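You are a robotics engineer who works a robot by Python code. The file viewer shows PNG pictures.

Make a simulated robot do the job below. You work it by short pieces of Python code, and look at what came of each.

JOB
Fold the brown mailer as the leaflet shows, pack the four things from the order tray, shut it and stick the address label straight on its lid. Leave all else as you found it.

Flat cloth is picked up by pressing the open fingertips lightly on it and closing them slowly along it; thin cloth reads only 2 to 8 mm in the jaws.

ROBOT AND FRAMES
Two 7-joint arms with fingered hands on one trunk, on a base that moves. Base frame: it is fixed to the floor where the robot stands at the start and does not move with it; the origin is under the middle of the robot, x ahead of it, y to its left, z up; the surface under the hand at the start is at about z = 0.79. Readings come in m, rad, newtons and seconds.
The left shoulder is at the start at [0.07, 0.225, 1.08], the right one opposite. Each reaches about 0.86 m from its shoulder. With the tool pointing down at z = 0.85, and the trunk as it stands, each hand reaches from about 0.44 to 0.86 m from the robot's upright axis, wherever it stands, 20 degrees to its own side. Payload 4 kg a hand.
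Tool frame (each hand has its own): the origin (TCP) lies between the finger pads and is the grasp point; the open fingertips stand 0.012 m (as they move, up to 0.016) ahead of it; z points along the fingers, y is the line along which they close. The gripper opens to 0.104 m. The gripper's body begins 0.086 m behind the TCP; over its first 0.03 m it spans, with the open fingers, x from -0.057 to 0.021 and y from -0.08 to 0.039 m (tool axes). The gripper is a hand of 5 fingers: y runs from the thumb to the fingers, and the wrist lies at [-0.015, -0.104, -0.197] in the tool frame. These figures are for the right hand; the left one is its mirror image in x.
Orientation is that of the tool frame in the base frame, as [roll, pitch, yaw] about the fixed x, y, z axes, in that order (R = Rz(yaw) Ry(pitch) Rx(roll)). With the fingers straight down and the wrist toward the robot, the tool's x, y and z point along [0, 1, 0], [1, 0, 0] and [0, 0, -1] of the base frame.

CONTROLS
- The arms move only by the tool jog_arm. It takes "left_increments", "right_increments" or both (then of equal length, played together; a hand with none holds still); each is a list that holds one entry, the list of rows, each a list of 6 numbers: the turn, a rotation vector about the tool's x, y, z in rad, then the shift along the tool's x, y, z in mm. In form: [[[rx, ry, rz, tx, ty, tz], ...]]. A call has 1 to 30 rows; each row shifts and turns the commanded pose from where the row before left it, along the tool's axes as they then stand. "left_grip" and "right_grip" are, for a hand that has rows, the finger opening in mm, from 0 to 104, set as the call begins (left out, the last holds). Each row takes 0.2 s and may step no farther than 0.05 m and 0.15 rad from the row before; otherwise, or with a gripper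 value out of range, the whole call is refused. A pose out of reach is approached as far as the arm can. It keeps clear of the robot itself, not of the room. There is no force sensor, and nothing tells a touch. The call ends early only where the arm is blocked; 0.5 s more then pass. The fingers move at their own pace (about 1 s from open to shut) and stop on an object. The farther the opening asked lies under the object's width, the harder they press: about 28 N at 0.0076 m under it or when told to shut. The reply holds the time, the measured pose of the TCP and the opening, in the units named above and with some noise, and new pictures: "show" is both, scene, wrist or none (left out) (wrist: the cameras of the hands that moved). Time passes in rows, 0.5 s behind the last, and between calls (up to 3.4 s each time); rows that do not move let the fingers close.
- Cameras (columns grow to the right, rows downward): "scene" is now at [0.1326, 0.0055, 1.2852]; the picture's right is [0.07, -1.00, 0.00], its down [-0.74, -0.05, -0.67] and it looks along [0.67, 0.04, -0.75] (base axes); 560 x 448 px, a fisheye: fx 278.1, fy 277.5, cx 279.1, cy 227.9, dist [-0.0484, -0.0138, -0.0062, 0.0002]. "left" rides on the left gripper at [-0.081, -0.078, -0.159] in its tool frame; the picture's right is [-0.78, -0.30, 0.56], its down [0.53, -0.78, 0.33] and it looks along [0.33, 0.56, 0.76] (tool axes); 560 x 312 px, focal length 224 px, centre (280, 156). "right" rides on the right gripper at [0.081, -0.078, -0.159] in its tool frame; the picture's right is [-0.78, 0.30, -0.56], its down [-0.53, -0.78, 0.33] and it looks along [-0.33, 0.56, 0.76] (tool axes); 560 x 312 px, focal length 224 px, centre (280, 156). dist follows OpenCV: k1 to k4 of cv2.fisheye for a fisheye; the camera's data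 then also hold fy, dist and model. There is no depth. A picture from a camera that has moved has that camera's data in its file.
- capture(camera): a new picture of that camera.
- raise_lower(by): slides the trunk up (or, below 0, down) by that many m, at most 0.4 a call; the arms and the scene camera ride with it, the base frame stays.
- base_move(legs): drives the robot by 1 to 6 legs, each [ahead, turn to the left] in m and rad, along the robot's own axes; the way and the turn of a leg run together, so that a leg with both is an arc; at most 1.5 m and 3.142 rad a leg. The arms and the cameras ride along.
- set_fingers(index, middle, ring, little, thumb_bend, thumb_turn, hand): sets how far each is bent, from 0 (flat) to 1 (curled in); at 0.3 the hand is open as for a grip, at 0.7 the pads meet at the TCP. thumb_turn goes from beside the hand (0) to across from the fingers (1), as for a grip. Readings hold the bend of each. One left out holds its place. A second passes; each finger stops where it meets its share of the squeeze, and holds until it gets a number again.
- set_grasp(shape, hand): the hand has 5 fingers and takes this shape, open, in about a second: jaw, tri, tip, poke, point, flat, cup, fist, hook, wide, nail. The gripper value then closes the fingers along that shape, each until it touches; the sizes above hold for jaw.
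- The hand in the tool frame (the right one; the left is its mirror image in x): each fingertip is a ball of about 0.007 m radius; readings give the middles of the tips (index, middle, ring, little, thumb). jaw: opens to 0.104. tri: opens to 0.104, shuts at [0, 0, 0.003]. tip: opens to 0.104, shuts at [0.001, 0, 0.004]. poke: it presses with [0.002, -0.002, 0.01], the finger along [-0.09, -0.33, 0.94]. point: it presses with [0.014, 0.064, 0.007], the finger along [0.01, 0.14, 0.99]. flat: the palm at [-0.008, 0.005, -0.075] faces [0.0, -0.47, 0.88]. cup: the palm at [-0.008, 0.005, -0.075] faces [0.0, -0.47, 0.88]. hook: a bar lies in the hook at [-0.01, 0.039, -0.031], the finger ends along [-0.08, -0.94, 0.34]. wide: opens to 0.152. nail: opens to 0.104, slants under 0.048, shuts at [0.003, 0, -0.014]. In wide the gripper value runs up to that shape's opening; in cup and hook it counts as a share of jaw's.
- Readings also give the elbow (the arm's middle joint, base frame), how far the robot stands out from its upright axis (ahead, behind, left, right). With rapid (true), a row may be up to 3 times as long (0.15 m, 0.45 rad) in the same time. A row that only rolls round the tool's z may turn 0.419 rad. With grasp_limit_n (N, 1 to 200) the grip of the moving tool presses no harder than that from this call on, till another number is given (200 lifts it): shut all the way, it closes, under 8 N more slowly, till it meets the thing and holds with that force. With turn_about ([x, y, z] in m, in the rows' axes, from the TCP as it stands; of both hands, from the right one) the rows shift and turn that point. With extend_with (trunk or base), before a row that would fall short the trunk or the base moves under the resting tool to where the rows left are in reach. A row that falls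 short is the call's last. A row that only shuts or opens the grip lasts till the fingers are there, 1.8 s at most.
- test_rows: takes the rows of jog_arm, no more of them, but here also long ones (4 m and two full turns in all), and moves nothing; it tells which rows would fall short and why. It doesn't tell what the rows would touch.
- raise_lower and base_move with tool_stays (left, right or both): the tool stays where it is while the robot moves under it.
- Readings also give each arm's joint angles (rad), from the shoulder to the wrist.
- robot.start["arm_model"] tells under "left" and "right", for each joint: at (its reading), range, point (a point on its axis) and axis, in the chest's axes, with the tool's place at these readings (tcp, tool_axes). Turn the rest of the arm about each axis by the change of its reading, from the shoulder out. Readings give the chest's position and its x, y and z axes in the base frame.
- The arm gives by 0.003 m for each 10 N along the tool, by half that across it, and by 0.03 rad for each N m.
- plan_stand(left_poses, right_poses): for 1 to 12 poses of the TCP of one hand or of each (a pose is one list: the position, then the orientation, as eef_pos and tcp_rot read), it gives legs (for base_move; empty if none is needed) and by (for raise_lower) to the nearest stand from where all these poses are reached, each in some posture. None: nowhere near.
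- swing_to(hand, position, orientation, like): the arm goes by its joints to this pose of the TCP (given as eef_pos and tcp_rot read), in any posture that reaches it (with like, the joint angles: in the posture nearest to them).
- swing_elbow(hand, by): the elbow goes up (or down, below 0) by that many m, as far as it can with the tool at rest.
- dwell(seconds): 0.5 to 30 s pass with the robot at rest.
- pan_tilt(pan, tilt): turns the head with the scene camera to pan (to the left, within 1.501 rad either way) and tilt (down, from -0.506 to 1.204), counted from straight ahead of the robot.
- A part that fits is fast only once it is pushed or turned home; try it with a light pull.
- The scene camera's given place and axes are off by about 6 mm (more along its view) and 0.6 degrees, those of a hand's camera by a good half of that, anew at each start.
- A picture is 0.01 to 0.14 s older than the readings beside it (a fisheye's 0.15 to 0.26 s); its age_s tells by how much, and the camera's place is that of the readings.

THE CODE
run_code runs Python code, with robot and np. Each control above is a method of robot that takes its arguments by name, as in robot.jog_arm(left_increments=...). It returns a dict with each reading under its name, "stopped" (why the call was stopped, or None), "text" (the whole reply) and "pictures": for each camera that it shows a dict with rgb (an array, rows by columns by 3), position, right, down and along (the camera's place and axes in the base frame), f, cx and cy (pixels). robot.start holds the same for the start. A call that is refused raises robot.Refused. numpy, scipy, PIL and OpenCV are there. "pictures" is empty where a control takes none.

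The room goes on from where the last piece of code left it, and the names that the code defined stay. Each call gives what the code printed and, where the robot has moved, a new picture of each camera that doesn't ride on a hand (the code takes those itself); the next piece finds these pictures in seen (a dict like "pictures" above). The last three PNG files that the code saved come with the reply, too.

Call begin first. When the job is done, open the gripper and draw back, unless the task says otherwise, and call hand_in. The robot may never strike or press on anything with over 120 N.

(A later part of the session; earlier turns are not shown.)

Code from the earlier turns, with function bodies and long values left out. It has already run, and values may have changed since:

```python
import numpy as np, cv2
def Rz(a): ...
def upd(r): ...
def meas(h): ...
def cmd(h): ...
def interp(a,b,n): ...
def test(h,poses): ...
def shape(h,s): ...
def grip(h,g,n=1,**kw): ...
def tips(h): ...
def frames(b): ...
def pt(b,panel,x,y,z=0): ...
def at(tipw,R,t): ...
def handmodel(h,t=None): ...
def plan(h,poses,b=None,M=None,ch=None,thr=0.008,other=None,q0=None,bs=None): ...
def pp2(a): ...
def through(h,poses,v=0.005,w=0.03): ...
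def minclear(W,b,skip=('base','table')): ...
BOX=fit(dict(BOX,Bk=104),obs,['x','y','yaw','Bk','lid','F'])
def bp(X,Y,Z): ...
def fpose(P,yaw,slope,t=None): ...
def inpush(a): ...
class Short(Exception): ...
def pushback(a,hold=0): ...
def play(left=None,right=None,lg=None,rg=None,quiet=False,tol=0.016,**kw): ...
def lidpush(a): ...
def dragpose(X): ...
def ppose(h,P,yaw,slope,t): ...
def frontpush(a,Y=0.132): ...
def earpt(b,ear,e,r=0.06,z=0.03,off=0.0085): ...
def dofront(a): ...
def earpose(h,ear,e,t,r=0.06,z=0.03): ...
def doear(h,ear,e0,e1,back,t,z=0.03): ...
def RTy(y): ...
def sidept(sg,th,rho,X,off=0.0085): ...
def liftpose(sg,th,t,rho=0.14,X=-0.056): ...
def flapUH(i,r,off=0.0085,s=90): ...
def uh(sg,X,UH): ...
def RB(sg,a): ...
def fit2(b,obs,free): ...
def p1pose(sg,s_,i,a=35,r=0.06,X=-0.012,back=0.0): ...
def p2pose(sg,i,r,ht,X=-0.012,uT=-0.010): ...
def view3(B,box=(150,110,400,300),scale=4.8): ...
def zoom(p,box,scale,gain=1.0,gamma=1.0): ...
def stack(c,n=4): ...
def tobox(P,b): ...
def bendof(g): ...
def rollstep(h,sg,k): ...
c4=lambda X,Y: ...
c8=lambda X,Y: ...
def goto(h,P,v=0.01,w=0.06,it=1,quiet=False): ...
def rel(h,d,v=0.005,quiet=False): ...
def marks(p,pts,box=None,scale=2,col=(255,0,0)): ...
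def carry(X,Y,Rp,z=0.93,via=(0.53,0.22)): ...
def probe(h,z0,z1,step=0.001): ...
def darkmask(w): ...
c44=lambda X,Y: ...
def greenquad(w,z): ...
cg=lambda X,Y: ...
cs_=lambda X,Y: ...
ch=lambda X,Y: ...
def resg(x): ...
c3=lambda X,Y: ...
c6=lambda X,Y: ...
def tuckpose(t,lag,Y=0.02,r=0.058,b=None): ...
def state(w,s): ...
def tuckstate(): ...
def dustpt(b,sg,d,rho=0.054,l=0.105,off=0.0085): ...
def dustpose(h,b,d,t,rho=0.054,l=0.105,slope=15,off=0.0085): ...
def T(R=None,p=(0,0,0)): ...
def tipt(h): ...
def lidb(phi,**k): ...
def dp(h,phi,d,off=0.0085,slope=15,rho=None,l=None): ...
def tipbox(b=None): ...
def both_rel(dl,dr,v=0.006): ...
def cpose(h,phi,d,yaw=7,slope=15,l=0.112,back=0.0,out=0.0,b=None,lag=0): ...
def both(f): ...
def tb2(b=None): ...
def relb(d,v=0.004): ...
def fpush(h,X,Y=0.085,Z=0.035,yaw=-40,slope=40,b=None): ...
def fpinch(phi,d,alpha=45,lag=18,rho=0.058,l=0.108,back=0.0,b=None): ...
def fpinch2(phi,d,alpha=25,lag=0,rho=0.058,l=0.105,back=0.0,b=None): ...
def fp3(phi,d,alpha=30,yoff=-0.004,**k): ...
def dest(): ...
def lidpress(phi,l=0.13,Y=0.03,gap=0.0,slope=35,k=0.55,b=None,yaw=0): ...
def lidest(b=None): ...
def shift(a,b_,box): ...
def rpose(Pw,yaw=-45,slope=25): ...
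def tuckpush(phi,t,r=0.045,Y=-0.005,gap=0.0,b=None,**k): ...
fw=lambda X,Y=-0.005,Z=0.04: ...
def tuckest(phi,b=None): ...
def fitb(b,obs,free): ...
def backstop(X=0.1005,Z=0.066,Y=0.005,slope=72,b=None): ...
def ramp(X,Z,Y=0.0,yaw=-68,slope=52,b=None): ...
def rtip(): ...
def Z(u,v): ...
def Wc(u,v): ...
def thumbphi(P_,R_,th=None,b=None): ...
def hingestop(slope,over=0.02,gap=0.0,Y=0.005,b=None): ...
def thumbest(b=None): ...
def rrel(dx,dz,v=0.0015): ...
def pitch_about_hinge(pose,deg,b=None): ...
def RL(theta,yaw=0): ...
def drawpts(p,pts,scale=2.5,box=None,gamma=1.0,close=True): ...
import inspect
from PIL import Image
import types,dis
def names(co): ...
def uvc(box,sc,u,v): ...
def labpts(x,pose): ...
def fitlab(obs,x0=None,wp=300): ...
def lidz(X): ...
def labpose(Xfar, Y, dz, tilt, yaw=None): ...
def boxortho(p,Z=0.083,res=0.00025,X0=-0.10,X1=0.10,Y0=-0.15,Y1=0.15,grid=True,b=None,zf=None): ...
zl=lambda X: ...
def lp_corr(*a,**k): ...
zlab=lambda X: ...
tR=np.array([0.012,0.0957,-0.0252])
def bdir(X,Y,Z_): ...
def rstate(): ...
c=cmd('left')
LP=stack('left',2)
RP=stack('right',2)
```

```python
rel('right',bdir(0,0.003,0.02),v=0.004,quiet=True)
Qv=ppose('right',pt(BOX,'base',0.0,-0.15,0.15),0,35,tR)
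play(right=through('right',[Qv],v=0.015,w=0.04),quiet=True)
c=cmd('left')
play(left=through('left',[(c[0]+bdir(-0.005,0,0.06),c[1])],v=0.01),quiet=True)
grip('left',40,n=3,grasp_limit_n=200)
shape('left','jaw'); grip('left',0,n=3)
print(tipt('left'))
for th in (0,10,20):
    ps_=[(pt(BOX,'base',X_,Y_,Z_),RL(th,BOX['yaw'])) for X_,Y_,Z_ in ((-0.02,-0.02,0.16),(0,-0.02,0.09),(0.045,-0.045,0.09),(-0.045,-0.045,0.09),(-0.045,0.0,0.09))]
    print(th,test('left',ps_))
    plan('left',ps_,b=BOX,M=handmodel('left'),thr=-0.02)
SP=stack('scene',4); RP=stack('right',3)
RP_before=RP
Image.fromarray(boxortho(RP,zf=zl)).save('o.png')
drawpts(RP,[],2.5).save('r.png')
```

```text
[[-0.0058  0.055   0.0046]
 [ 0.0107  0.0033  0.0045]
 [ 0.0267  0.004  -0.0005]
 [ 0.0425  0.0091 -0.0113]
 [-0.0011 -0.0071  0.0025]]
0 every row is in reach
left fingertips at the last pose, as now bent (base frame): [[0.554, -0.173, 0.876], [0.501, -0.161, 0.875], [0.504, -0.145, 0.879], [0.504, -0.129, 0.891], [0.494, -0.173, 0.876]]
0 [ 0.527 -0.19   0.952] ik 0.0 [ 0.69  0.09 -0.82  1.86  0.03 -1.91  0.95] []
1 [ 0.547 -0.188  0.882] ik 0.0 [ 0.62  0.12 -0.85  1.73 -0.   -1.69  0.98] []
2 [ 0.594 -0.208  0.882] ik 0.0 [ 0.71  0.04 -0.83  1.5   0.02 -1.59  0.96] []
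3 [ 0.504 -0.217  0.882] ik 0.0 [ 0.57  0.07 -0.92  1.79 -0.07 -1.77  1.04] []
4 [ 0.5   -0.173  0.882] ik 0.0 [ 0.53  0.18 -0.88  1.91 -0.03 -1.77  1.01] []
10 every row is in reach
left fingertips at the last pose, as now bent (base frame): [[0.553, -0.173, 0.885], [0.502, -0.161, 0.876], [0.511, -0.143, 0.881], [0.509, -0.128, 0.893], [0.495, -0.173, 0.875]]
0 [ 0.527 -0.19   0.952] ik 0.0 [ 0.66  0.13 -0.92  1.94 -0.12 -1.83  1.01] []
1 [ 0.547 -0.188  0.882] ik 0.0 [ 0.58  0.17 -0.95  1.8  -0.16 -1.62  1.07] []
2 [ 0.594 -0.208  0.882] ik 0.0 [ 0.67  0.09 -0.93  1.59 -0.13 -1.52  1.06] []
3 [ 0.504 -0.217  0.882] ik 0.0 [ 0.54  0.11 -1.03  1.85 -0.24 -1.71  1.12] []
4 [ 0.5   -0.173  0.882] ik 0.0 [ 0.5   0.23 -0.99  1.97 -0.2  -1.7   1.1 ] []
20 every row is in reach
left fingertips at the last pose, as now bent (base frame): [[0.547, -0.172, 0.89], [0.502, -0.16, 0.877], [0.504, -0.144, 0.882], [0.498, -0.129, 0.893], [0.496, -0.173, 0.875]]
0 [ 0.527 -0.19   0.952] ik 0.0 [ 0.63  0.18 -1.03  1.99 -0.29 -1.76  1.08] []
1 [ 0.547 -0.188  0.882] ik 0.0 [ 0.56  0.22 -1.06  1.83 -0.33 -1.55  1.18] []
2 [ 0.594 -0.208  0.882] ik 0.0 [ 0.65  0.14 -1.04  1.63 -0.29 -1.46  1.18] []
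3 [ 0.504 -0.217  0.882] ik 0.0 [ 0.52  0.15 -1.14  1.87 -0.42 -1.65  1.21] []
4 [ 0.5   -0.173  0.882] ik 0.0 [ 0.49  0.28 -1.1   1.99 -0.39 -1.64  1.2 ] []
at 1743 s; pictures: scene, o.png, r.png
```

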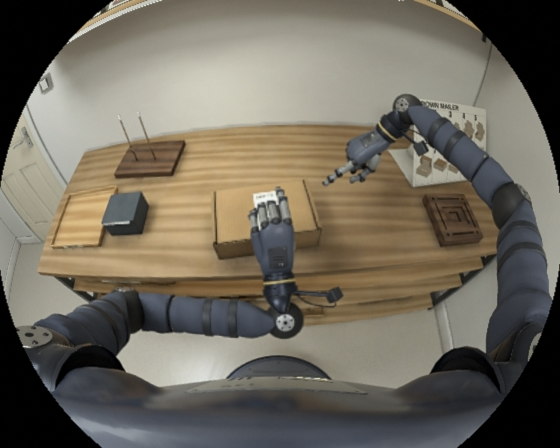

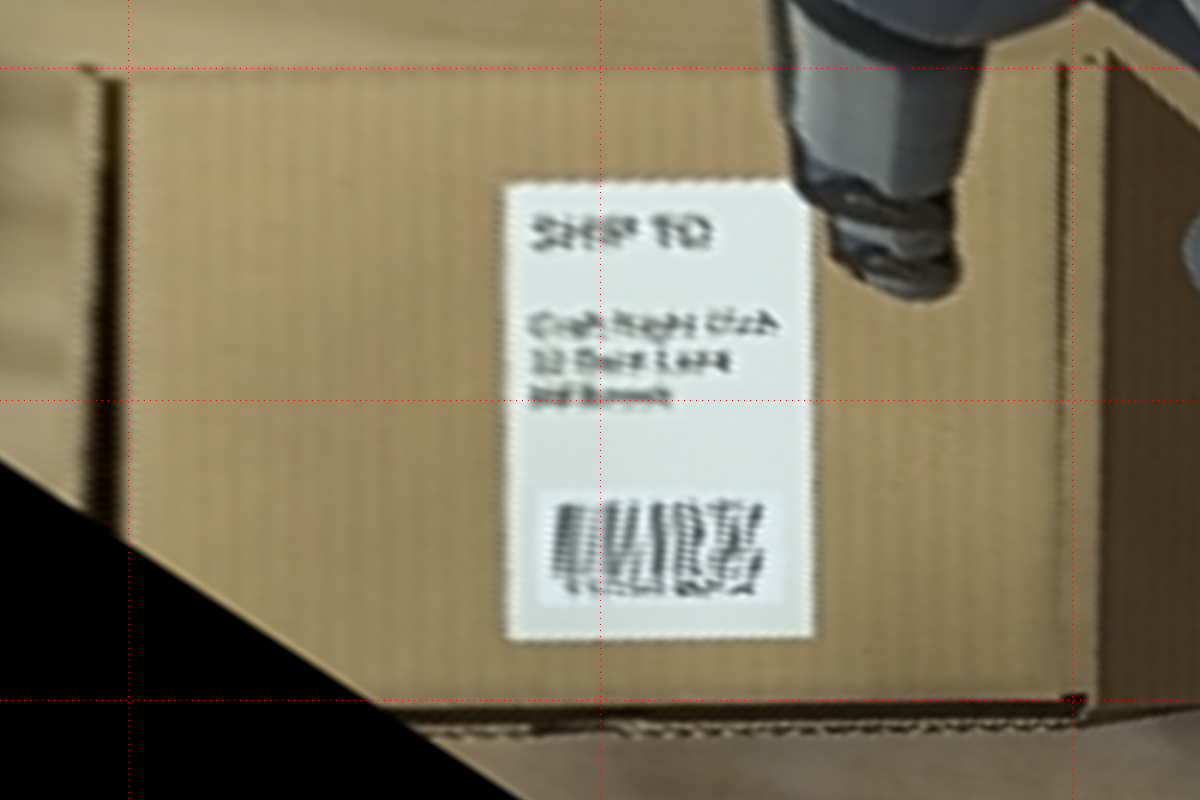

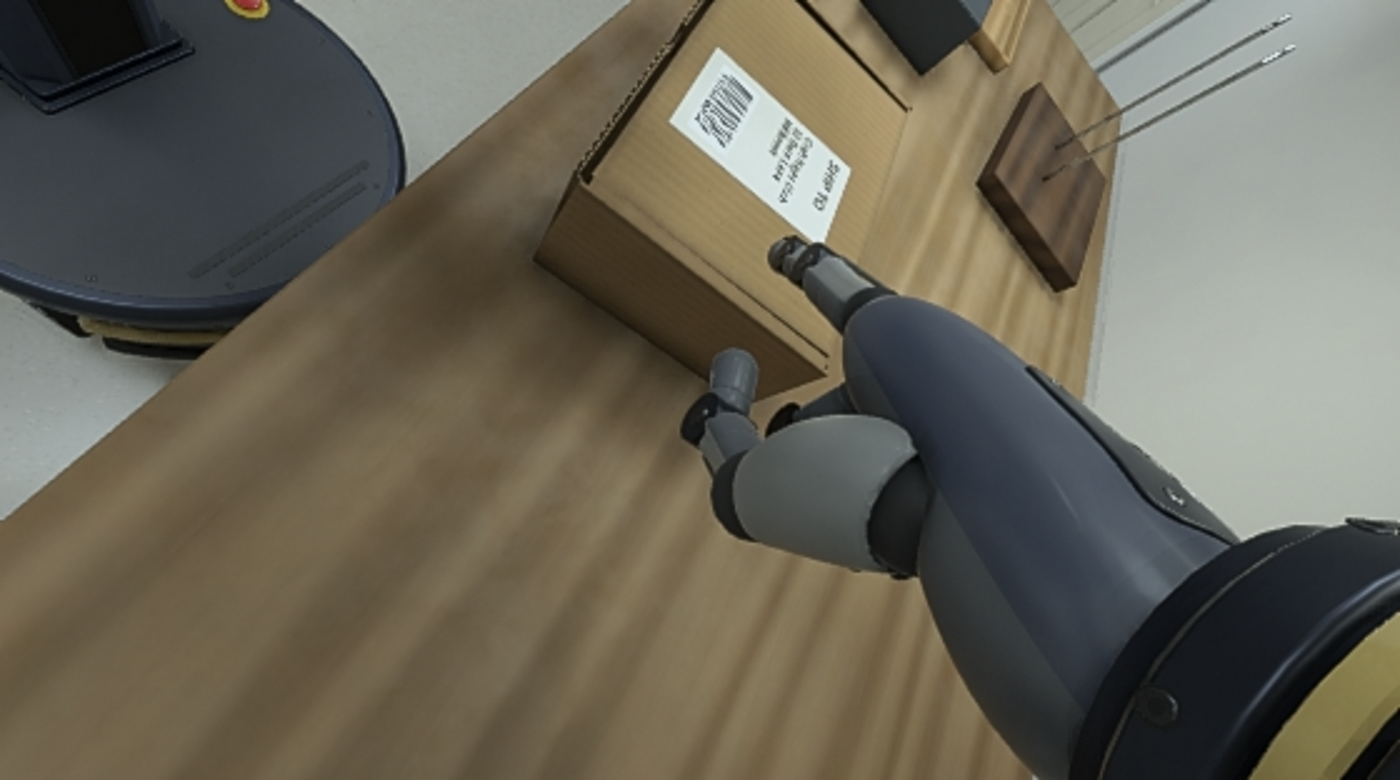

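```python
print(tipt('left')[0]); upd(robot.dwell(seconds=1)); print(tipt('left')[0])
grip('left',50,n=4); grip('left',0,n=6); upd(robot.dwell(seconds=1)); print(tipt('left'))
RP0=RL(8,BOX['yaw'])
play(left=through('left',[(pt(BOX,'base',-0.01,-0.02,0.165),RP0)],v=0.01,w=0.07))
print(tipt('left'))
print(np.round([tobox(t_,BOX) for t_ in tips('left')],4))
view3(None,(140,100,420,290),4.2);
```

```text
[-0.0058  0.055   0.0046]
[-0.0067  0.0088  0.0037]
[[-0.0048  0.003   0.0039]
 [ 0.0114  0.0042  0.0039]
 [ 0.0282  0.0037  0.0008]
 [ 0.0423  0.0061 -0.0124]
 [ 0.0035  0.0021 -0.0003]]
left p [ 0.5375 -0.189   0.9549] err mm [ 0.9 -0.1 -1.6] deg [-0.  -0.2 -0.1] w 0.0002 q [ 0.66  0.11 -0.87  1.91 -0.09 -1.83  0.96]
[[-0.0064 -0.0012  0.0029]
 [ 0.0115  0.0018  0.0041]
 [ 0.0282  0.0037  0.0008]
 [ 0.0423  0.0061 -0.0124]
 [ 0.0015  0.009  -0.0027]]
[[-0.0099 -0.0266  0.1604]
 [-0.0068 -0.0087  0.1596]
 [-0.0053  0.008   0.1631]
 [-0.0048  0.0221  0.1765]
 [-0.0006 -0.0187  0.1674]]
at 1755 s; pictures: scene, w.png, look.png
```

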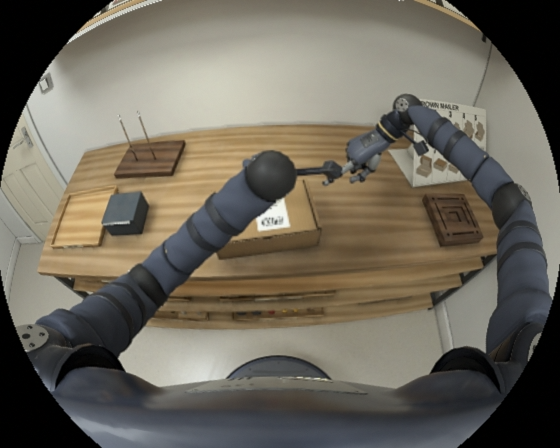

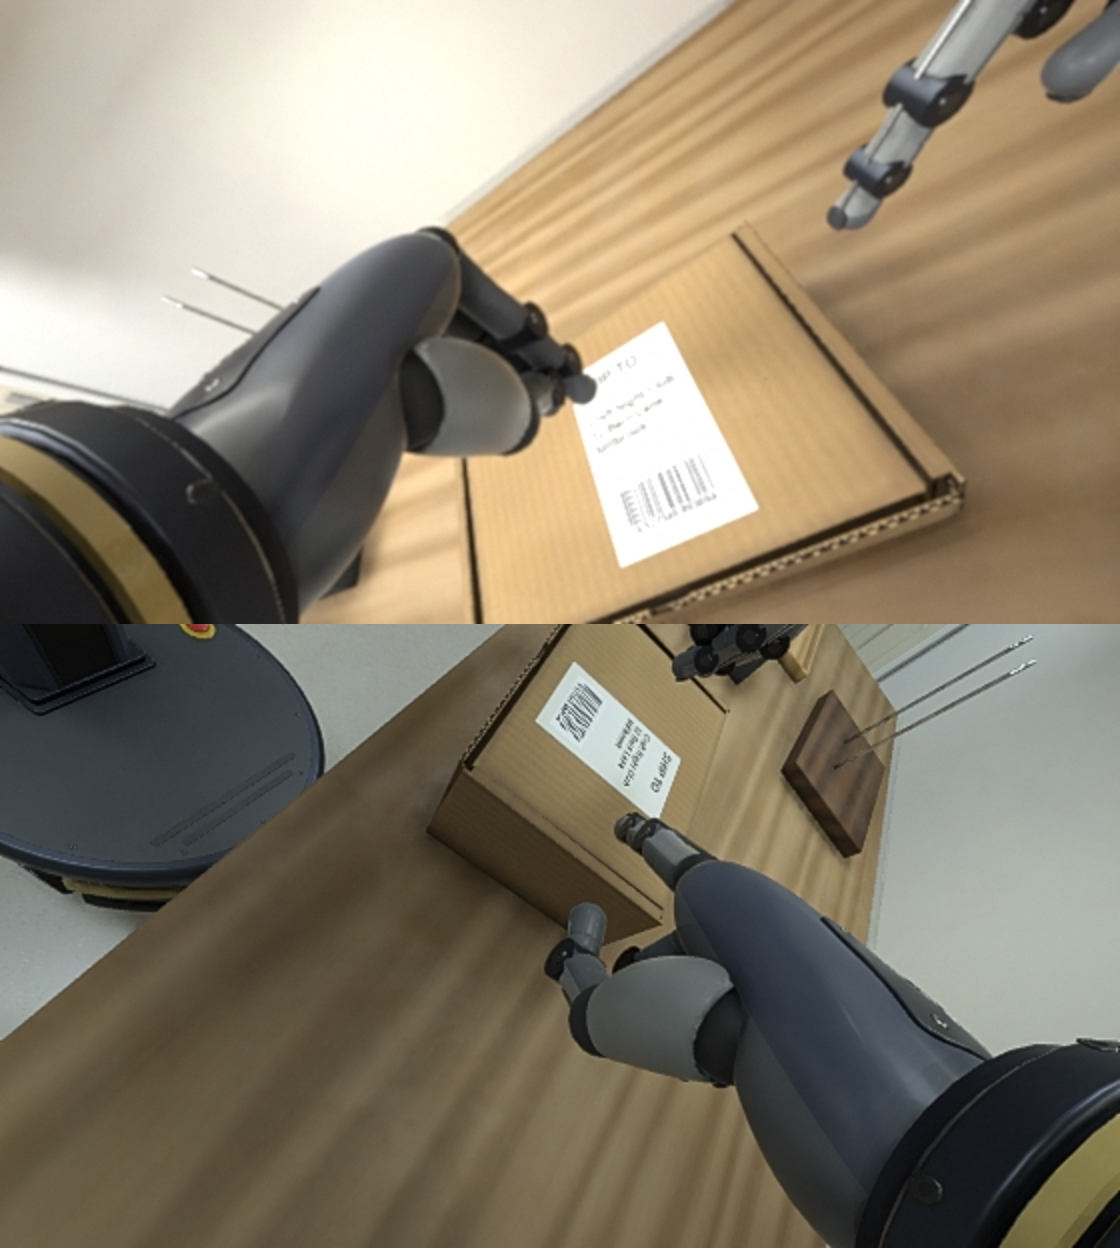

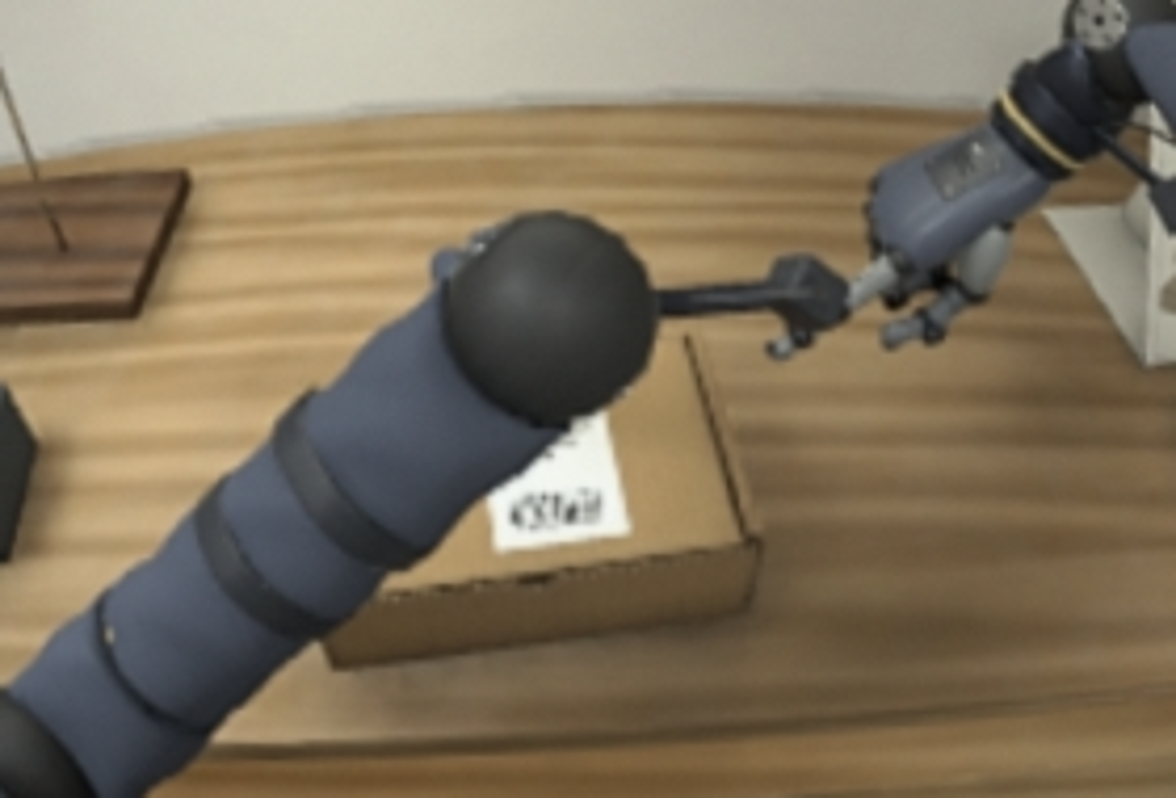

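```python
grip('left',60,n=4); shape('left','poke'); upd(robot.dwell(seconds=2)); 
tL=tipt('left')[0]; print(tipt('left'))
RK=RL(-3,BOX['yaw'])
def lstate():
    p_,R_=meas('left'); c_=cmd('left')
    t_=tipt('left')[0]
    return np.round(tobox(tips('left')[0],BOX),4), 'finger',np.round((t_-tL)*1000,1), 'arm',np.round(((p_+R_@tL)-(c_[0]+c_[1]@tL))*1000,1)
def kpose(X,Y,Z_): return at(pt(BOX,'base',X,Y,Z_),RK,tL)
print(test('left',[kpose(0,-0.018,0.11),kpose(0,-0.018,0.08)]))
plan('left',[kpose(0,-0.018,0.085)],b=BOX,M=handmodel('left'),thr=0.012)
play(left=through('left',[kpose(0,-0.018,0.10)],v=0.008,w=0.04))
print(lstate())
for Z_ in (0.095,0.092,0.090,0.088,0.086):
    play(left=through('left',[kpose(0,-0.018,Z_)],v=0.002),quiet=True); print(Z_,lstate())
view3(None,(140,100,420,290),4.2);
```

```text
[[-0.0024 -0.0001  0.0032]
 [ 0.0088 -0.0041 -0.0472]
 [ 0.0257 -0.0072 -0.0549]
 [ 0.0369 -0.0091 -0.0613]
 [-0.0063 -0.0032 -0.041 ]]
every row is in reach
left fingertips at the last pose, as now bent (base frame): [[0.547, -0.185, 0.87], [0.544, -0.174, 0.92], [0.539, -0.158, 0.928], [0.536, -0.147, 0.934], [0.546, -0.189, 0.914]]
0 [ 0.546 -0.183  0.88 ] ik 0.0 [ 0.62  0.11 -0.81  1.71  0.04 -1.71  0.94] [(-4.6, 'indextip', 'lid'), (1.5, 'index', 'lid')]
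left p [ 0.5471 -0.1832  0.893 ] err mm [ 0.7  0.3 -1.7] deg [ 0.3 -0.4 -0.1] w 0.0 q [ 0.63  0.11 -0.81  1.73  0.04 -1.74  0.94]
(array([ 0.0007, -0.0178,  0.0983]), 'finger', array([-0., -0., -0.]), 'arm', array([ 0.7,  0.3, -1.7]))
0.095 (array([ 0.0009, -0.0171,  0.0935]), 'finger', array([ 0., -0.,  0.]), 'arm', array([ 0.8,  1. , -1.5]))
0.092 (array([ 0.001 , -0.0177,  0.0914]), 'finger', array([-0., -0.,  0.]), 'arm', array([ 0.9,  0.4, -0.6]))
0.09 (array([ 0.0002, -0.0172,  0.0916]), 'finger', array([ 0.7, -1.3, -0.5]), 'arm', array([1.4, 0.3, 1. ]))
0.088 (array([ 0.0015, -0.0173,  0.0915]), 'finger', array([ 0.7,  0.6, -0.2]), 'arm', array([0.9, 0.1, 3.3]))
0.086 (array([ 0.0019, -0.0172,  0.0912]), 'finger', array([ 0.7,  0.6, -0.2]), 'arm', array([1.2, 0.2, 5. ]))
at 1767 s; pictures: scene, w.png, look.png
```

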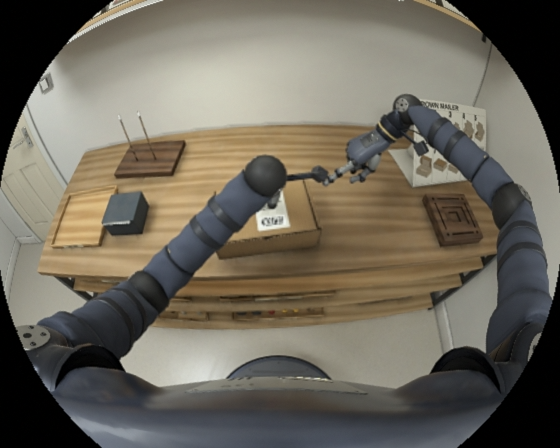

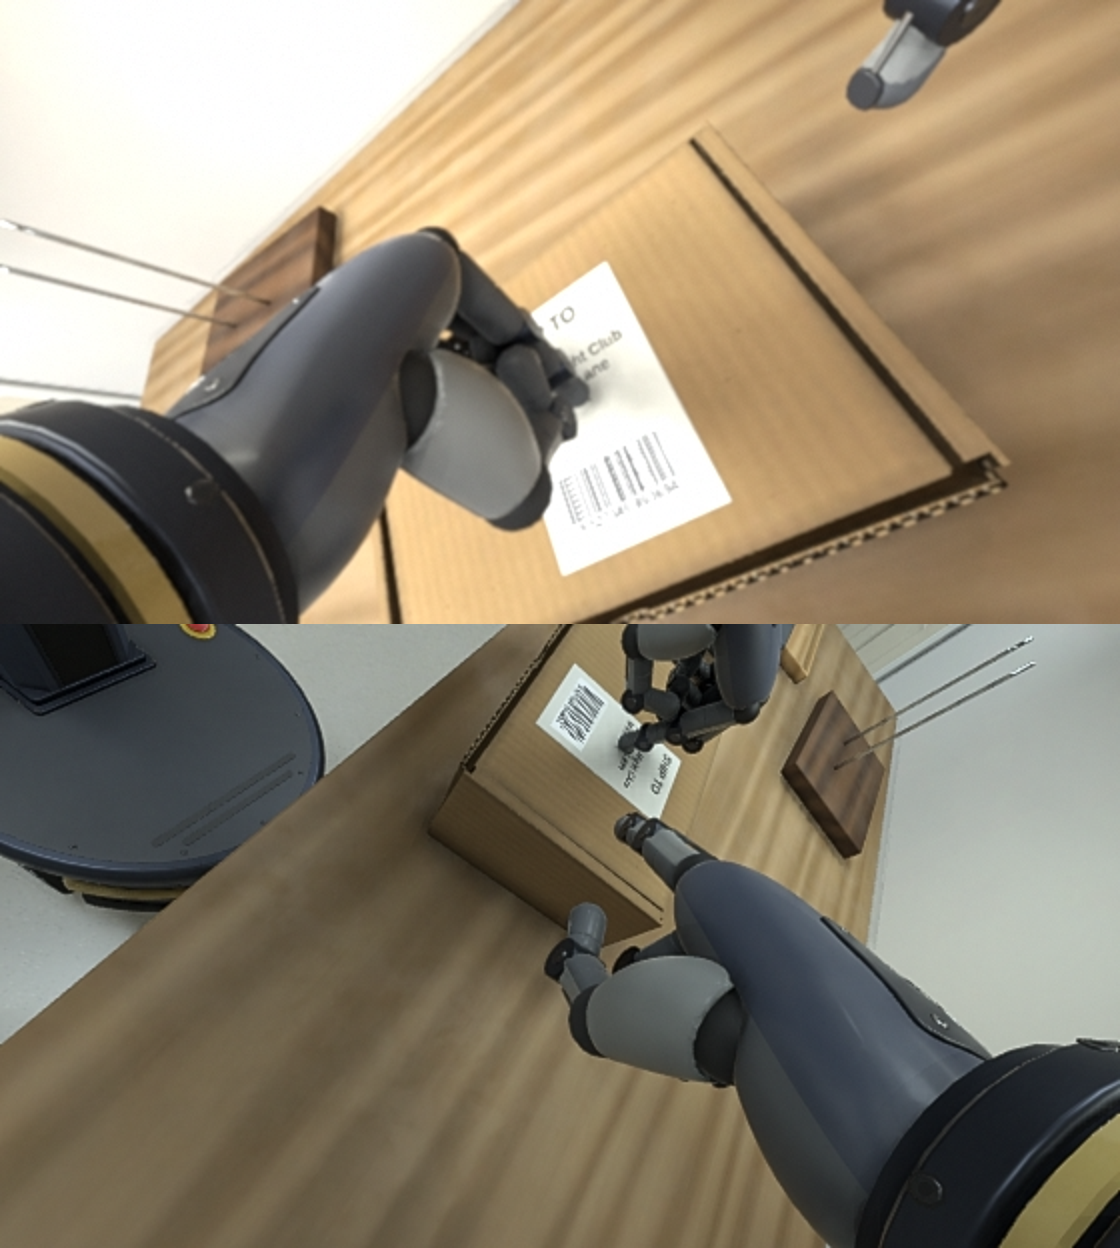

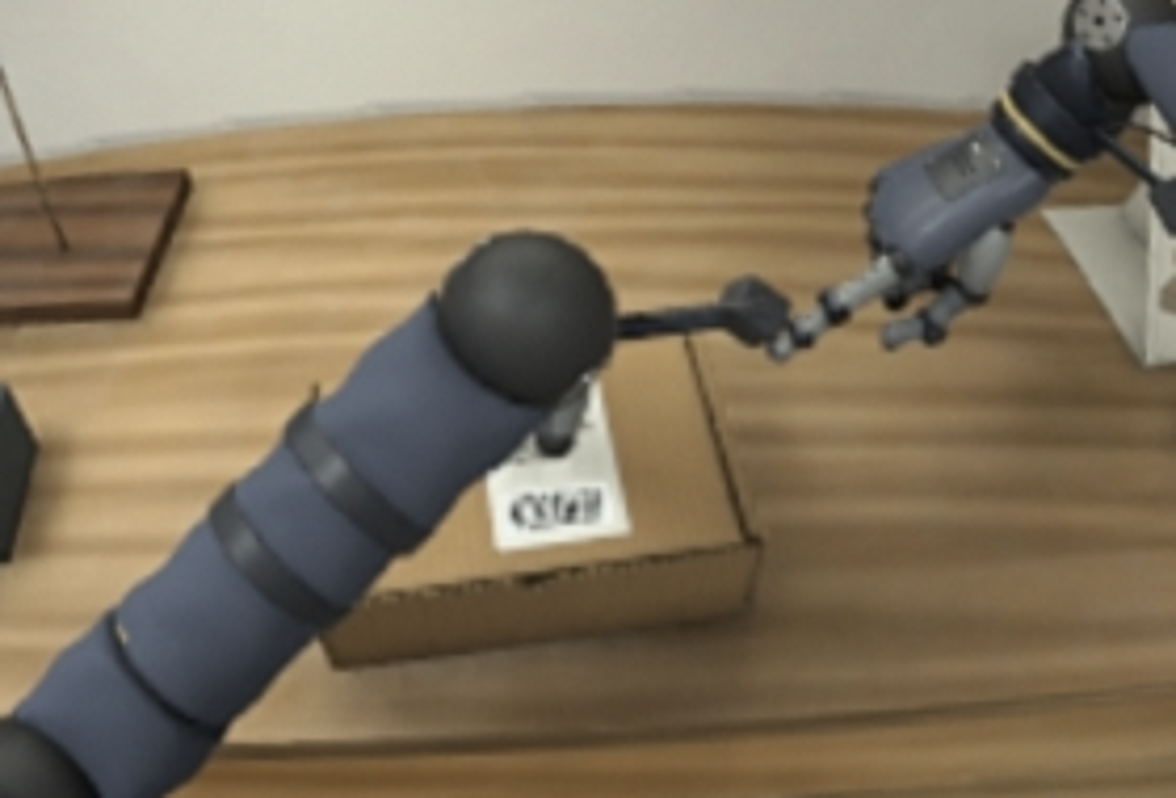

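```python
play(left=through('left',[kpose(0,-0.018,0.103)],v=0.004),quiet=True)
PTS=[(0.022,-0.018),(0.044,-0.018),(0.044,0.009),(0.044,-0.044),(0.0,-0.044),(0.0,0.009),(-0.025,-0.018),(-0.047,-0.018),(-0.047,0.009),(-0.047,-0.044)]
for X_,Y_ in PTS:
    zc=0.0915+0.035*X_
    play(left=through('left',[kpose(X_,Y_,zc+0.012)],v=0.012),quiet=True)
    dn=through('left',[kpose(X_,Y_,zc+0.004)],v=0.004); 
    dn+=interp(dn[-1],kpose(X_,Y_,zc-0.0025),4); dn+=[dn[-1]]*3
    play(left=dn,quiet=True); a=lstate(); print(X_,Y_,a)
    play(left=through('left',[kpose(X_,Y_,zc+0.012)],v=0.004),quiet=True)
    if a[4][2]>7 or np.linalg.norm(a[2])>8: print('stop'); break
play(left=through('left',[kpose(-0.02,-0.018,0.16)],v=0.012),quiet=True)
RP=stack('right',3); LP=stack('left',3)
Image.fromarray(boxortho(RP,zf=zl)).save('o.png')
drawpts(RP,[],5,(180,0,400,170)).save('r.png')
drawpts(LP,[],4,(220,90,520,312),gamma=1.5).save('l.png')
```

```text
0.022 -0.018 (array([ 0.022 , -0.0167,  0.0899]), 'finger', array([ 0.9, -0.6,  0.8]), 'arm', array([0.6, 0.5, 0.9]))
0.044 -0.018 (array([ 0.0447, -0.0149,  0.0919]), 'finger', array([0.7, 0. , 0.1]), 'arm', array([0.5, 2.5, 1.5]))
0.044 0.009 (array([0.0444, 0.0088, 0.0908]), 'finger', array([ 0.6, -0.2,  0.3]), 'arm', array([ 0.7, -0.8,  0.6]))
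0.044 -0.044 (array([ 0.0452, -0.043 ,  0.0928]), 'finger', array([ 1.2, -0.3,  0. ]), 'arm', array([ 1.6, -0.1,  2.3]))
0.0 -0.044 (array([-0.0008, -0.044 ,  0.0907]), 'finger', array([-0.8, -1. , -0.6]), 'arm', array([0.1, 0.9, 1.1]))
0.0 0.009 (array([-0.0012,  0.0088,  0.0918]), 'finger', array([-0.2, -1.5, -1. ]), 'arm', array([0.2, 0. , 1.7]))
-0.025 -0.018 (array([-0.0244, -0.0183,  0.0881]), 'finger', array([-1.1, -0.6,  0.2]), 'arm', array([1.1, 0.9, 0.2]))
-0.047 -0.018 (array([-0.0467, -0.0168,  0.0899]), 'finger', array([ 0.7, -1.1, -0.6]), 'arm', array([1.3, 0.6, 1.8]))
-0.047 0.009 (array([-0.0461,  0.0095,  0.0888]), 'finger', array([ 0.5, -0.4, -0.9]), 'arm', array([1.3, 0.2, 0.6]))
-0.047 -0.044 (array([-0.0469, -0.0435,  0.0883]), 'finger', array([-0.3, -0. ,  0. ]), 'arm', array([0.1, 0.8, 1. ]))
at 1814 s; pictures: scene, o.png, r.png, l.png
```

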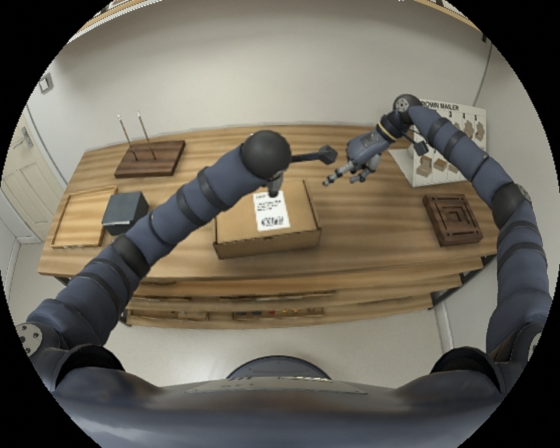

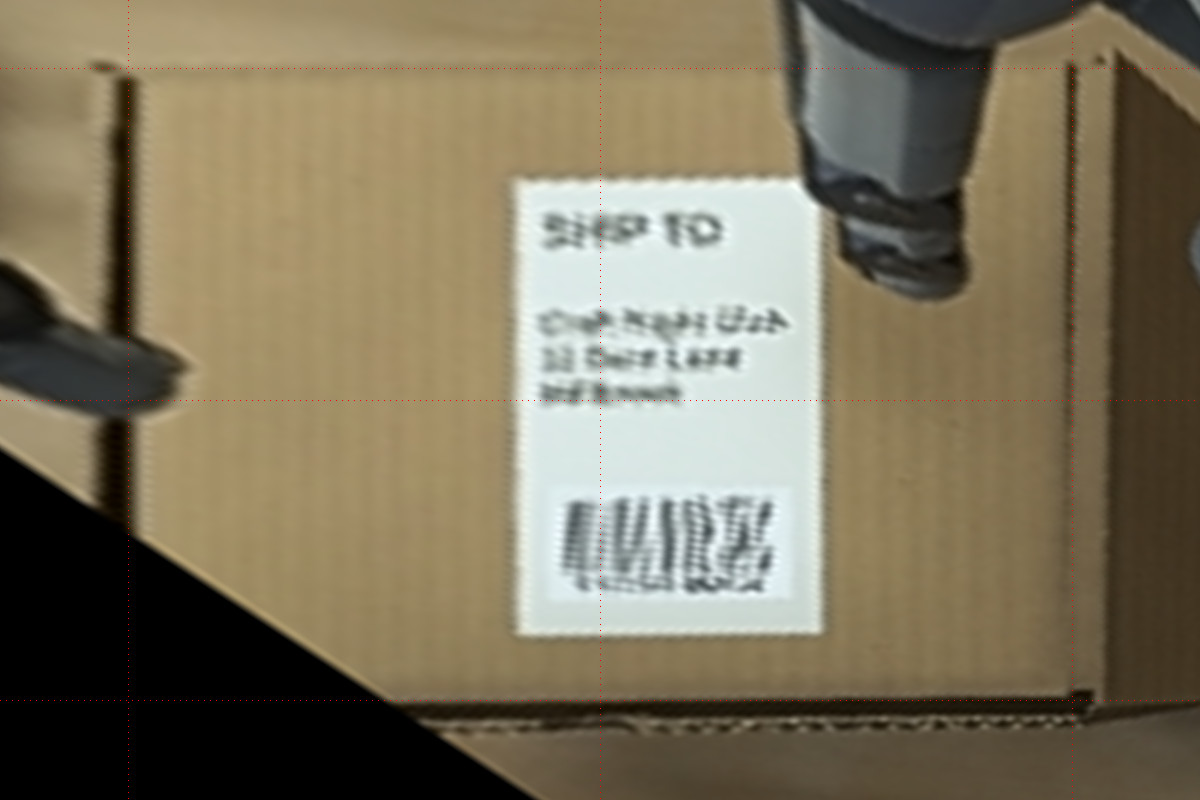

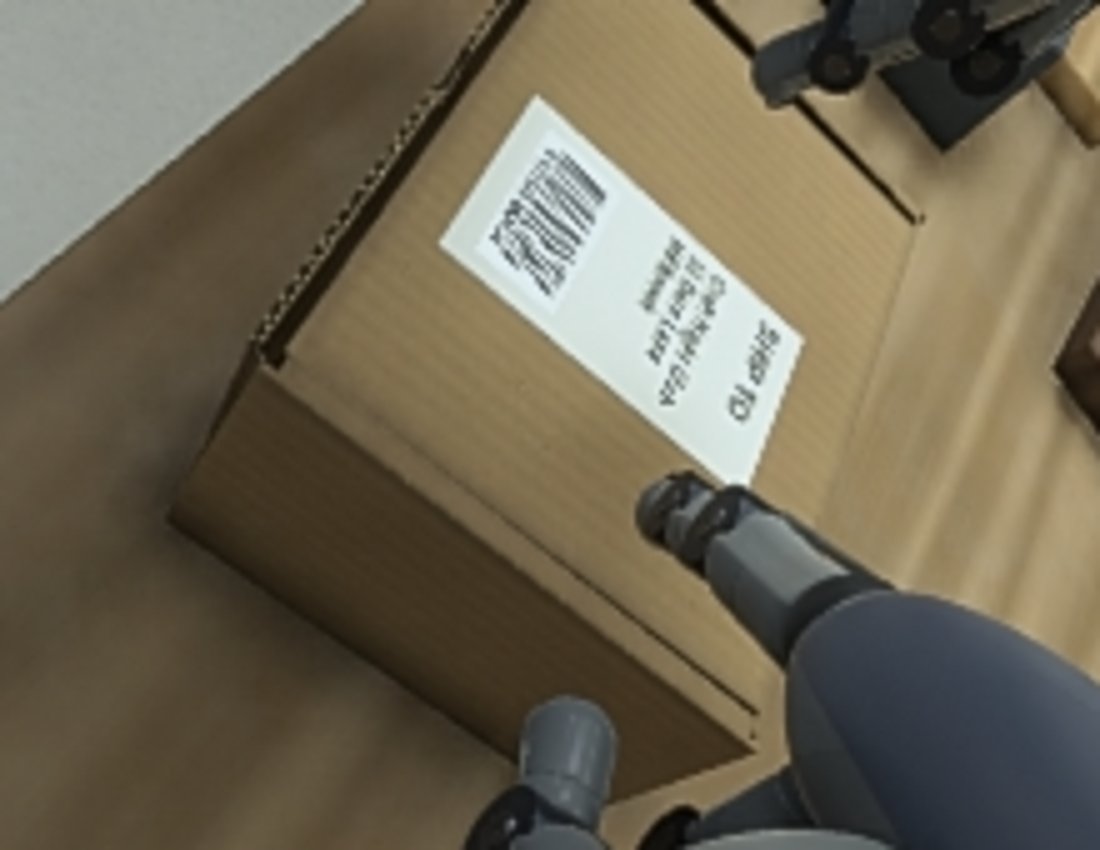

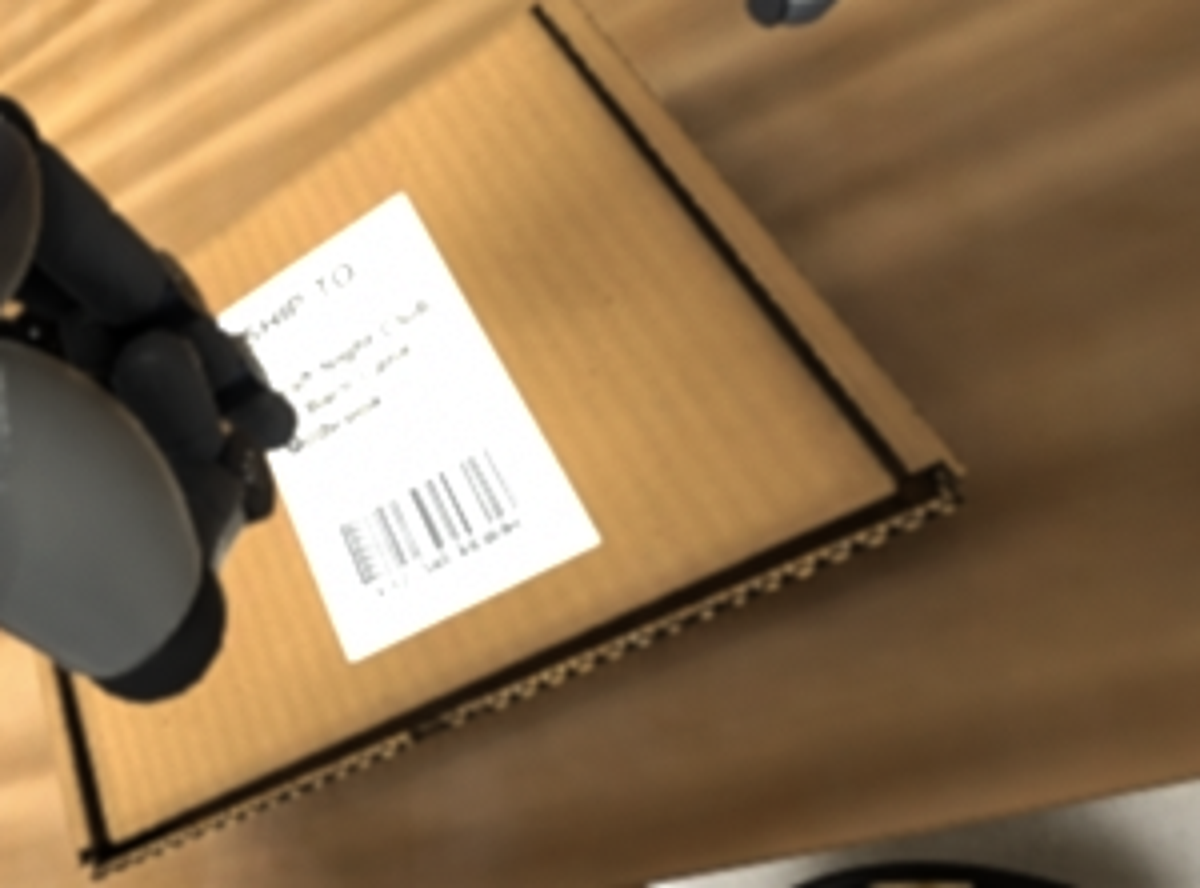

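```python
RP_a=RP
def zc_(X_): return 0.0912+0.033*X_
def swipe(Y_,d=0.0035,X0=0.045,X1=-0.049):
    play(left=through('left',[kpose(X0,Y_,zc_(X0)+0.014)],v=0.012),quiet=True)
    dn=through('left',[kpose(X0,Y_,zc_(X0)+0.004)],v=0.004); dn+=interp(dn[-1],kpose(X0,Y_,zc_(X0)-d),4); dn+=[dn[-1]]*2
    play(left=dn,quiet=True); print(lstate())
    for X_ in np.linspace(X0,X1,4)[1:]:
        play(left=through('left',[kpose(X_,Y_,zc_(X_)-d)],v=0.004),quiet=True); a=lstate(); print(a)
        if a[4][2]>7 or np.linalg.norm(a[2])>10: print('stop'); break
    c_=cmd('left'); play(left=through('left',[(c_[0]+np.array([0,0,0.018]),c_[1])],v=0.004),quiet=True)
swipe(-0.018)
play(left=through('left',[kpose(-0.02,-0.018,0.16)],v=0.012),quiet=True)
RP=stack('right',3)
A_=RP_a['rgb'].astype(float); B_=RP['rgb'].astype(float)
mix=np.stack([A_.mean(2),B_.mean(2),B_.mean(2)],-1).astype(np.uint8)
Image.fromarray(mix).crop((180,0,400,170)).resize((1100,850),Image.BICUBIC).save('r.png')
```

```text
(array([ 0.0474, -0.0164,  0.0923]), 'finger', array([ 0.4,  0.3, -1.1]), 'arm', array([1.9, 1.4, 2. ]))
(array([ 0.0161, -0.0193,  0.0905]), 'finger', array([-0.5,  1.2,  0.3]), 'arm', array([ 1.4, -0.6,  2.7]))
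(array([-0.019 , -0.019 ,  0.0904]), 'finger', array([-0.6, -3.3, -1.2]), 'arm', array([ 1.9, -0.2,  1.9]))
(array([-0.0448, -0.0188,  0.0893]), 'finger', array([ 0.2,  1.6, -0. ]), 'arm', array([ 2.7, -0.7,  3.3]))
at 1827 s; pictures: scene, r.png
```

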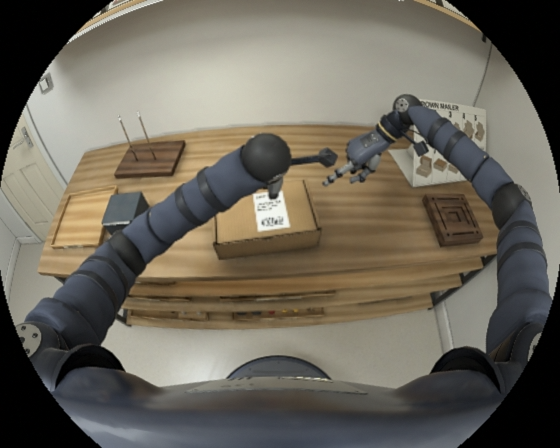

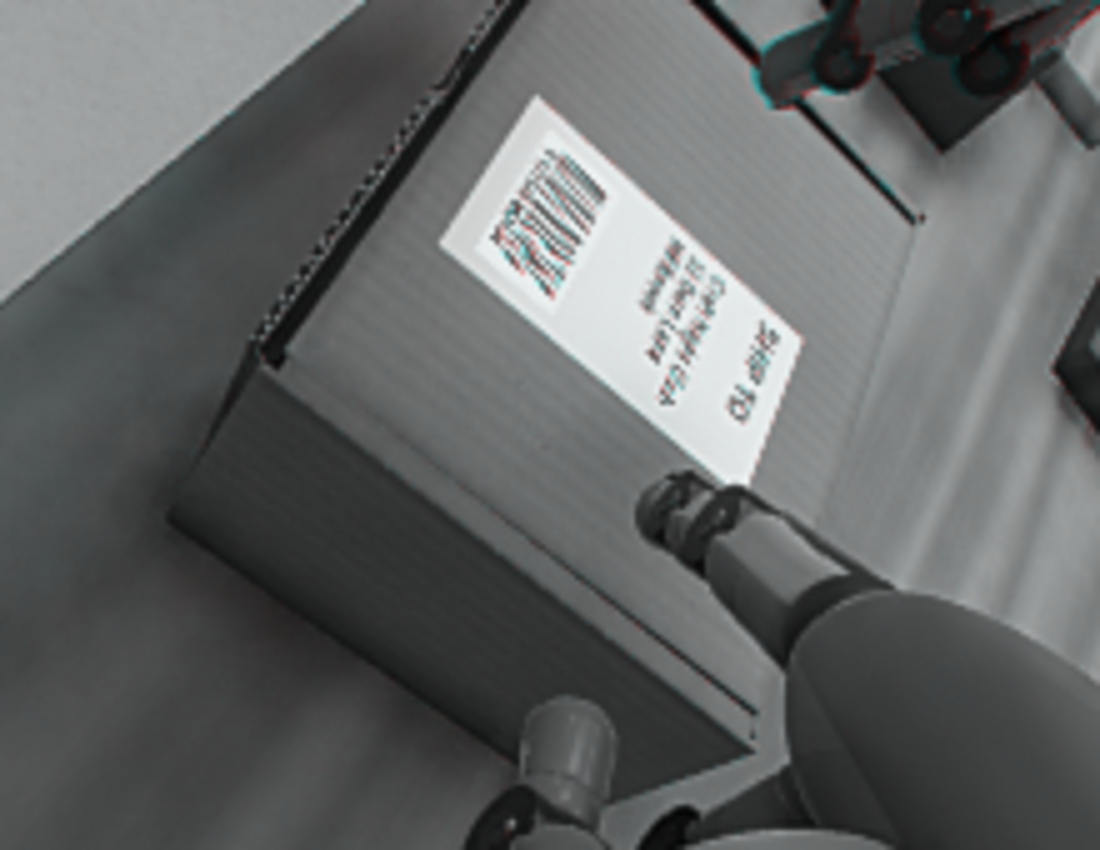

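```python
import cv2
def regshift(pa,pb,rect):
    a=boxortho(pa,zf=zl,grid=False,res=0.0005); pb2=dict(pa); pb2['rgb']=pb['rgb']; b=boxortho(pb2,zf=zl,grid=False,res=0.0005)
    ga=cv2.GaussianBlur(a.mean(2).astype(np.float32),(0,0),2); gb=cv2.GaussianBlur(b.mean(2).astype(np.float32),(0,0),2)
    X0,X1,Y0,Y1=rect; i0,i1=int((0.10-X1)/0.0005),int((0.10-X0)/0.0005); j0,j1=int((0.15-Y1)/0.0005),int((0.15-Y0)/0.0005)
    W_=np.eye(2,3,dtype=np.float32)
    cc,W_=cv2.findTransformECC(ga[i0:i1,j0:j1].copy(),gb[i0:i1,j0:j1].copy(),W_,cv2.MOTION_EUCLIDEAN,(3,200,1e-7),None,1)
    ctr=np.array([(j1-j0)/2,(i1-i0)/2,1]); d=W_@ctr-ctr[:2]
    return 'dX %.2f dY %.2f mm rot %.2f'%(-d[1]*0.5,-d[0]*0.5,np.degrees(np.arctan2(W_[1,0],W_[0,0])))
rl=(-0.066,0.062,-0.046,0.03); rb=(-0.09,-0.03,-0.135,-0.075); rb2=(0.04,0.095,0.09,0.135)
def cmpr(a,b): print('label',regshift(a,b,rl),'| box front right',regshift(a,b,rb),'| back left',regshift(a,b,rb2))
RP_b=RP
cmpr(RP_before,RP_a); cmpr(RP_a,RP_b)
swipe(0.008); swipe(-0.044)
play(left=through('left',[kpose(-0.02,-0.0,0.19)],v=0.012),quiet=True)
RP_c=stack('right',4); cmpr(RP_b,RP_c); cmpr(RP_before,RP_c)
A_=RP_before['rgb'].astype(float); B_=RP_c['rgb'].astype(float)
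mix=np.stack([A_.mean(2),B_.mean(2),B_.mean(2)],-1).astype(np.uint8)
Image.fromarray(mix).crop((180,0,400,170)).resize((1100,850),Image.BICUBIC).save('r.png')
```

```text
label dX 0.32 dY 0.09 mm rot -0.07 | box front right dX 0.06 dY -0.06 mm rot -0.12 | back left dX 0.46 dY 0.29 mm rot 0.33
label dX -0.01 dY -0.15 mm rot 0.03 | box front right dX 0.01 dY -0.13 mm rot -0.01 | back left dX -0.19 dY -0.46 mm rot -0.30
Traceback (most recent call last):
  File "code264", line 14, in <module>
    swipe(0.008); swipe(-0.044)
    ~~~~~^^^^^^^
  File "code263", line 4, in swipe
    play(left=through('left',[kpose(X0,Y_,zc_(X0)+0.014)],v=0.012),quiet=True)
                              ~~~~~^^^^^^^^^^^^^^^^^^^^^
  File "code261", line 8, in kpose
    def kpose(X,Y,Z_): return at(pt(BOX,'base',X,Y,Z_),RK,tL)
                                 ~~^^^^^^^^^^^^^^^^^^^
  File "code175", line 4, in T
    M[:3,3]=p; return M
    ~^^^^^^
ValueError: setting an array element with a sequence. The requested array would exceed the maximum number of dimension of 1.
at 1827 s; pictures: none, as the robot has not moved
```

```python
for k,f_ in list(globals().items()):
    if isinstance(f_,types.FunctionType):
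        n=names(f_.__code__)&{'A_','B_','W_','mix','rl','rb','rb2'}
        if n: print(k,n)
print(names(pt.__code__))
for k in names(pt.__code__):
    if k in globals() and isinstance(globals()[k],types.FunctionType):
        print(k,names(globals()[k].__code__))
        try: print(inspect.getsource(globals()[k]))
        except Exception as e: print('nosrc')
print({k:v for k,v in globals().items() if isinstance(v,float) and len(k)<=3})
```

```text
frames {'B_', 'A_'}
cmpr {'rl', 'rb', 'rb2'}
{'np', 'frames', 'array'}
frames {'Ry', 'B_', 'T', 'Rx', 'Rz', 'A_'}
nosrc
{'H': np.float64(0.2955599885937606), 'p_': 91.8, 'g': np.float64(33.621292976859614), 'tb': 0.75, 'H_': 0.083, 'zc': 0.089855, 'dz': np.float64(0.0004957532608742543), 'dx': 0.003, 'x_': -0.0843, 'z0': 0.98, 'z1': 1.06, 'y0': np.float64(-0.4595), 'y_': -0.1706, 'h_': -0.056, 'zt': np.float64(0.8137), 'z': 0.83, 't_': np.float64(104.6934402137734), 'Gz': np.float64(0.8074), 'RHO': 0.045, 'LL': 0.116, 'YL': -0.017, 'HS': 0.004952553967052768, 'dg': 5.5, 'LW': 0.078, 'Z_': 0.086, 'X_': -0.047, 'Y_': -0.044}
at 1827 s; pictures: none, as the robot has not moved
```

```python
import io,contextlib
buf=io.StringIO()
with contextlib.redirect_stdout(buf): dis.dis(frames)
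lines=[l for l in buf.getvalue().splitlines() if any(s in l for s in('LOAD_GLOBAL','LOAD_CONST','UNARY','BINARY_OP','STORE_SUBSCR','BUILD'))]
print(' '.join(l.split('(')[-1].rstrip(')').replace(' + NULL','') if '(' in l else l.split()[0 if not l.split()[0].isdigit() else 1][:7] for l in lines))
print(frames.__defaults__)
for k,f_ in list(globals().items()):
    if isinstance(f_,types.FunctionType) and ('frames' in names(f_.__code__)): print(k,end=' ')
print()
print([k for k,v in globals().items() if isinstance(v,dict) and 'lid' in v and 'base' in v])
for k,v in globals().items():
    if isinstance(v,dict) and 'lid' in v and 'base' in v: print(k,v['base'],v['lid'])
```

```text
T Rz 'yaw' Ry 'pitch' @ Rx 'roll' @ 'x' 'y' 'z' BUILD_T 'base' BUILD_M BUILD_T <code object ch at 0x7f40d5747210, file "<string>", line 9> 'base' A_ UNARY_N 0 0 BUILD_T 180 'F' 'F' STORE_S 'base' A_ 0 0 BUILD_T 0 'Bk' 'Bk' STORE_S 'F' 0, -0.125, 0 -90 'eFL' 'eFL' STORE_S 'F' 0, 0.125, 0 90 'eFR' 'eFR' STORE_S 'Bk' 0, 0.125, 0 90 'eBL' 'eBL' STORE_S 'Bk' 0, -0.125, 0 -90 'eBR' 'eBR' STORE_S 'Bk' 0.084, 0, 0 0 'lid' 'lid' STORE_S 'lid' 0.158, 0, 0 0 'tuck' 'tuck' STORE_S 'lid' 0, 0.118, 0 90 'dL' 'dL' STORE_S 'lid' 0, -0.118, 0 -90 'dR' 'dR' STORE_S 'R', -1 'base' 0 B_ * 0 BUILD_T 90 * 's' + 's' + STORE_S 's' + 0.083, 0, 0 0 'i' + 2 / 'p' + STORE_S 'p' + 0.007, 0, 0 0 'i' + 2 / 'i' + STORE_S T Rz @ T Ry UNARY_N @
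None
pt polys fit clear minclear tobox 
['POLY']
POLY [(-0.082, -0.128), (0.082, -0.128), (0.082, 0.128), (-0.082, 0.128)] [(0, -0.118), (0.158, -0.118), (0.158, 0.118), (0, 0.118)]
at 1827 s; pictures: none, as the robot has not moved
```

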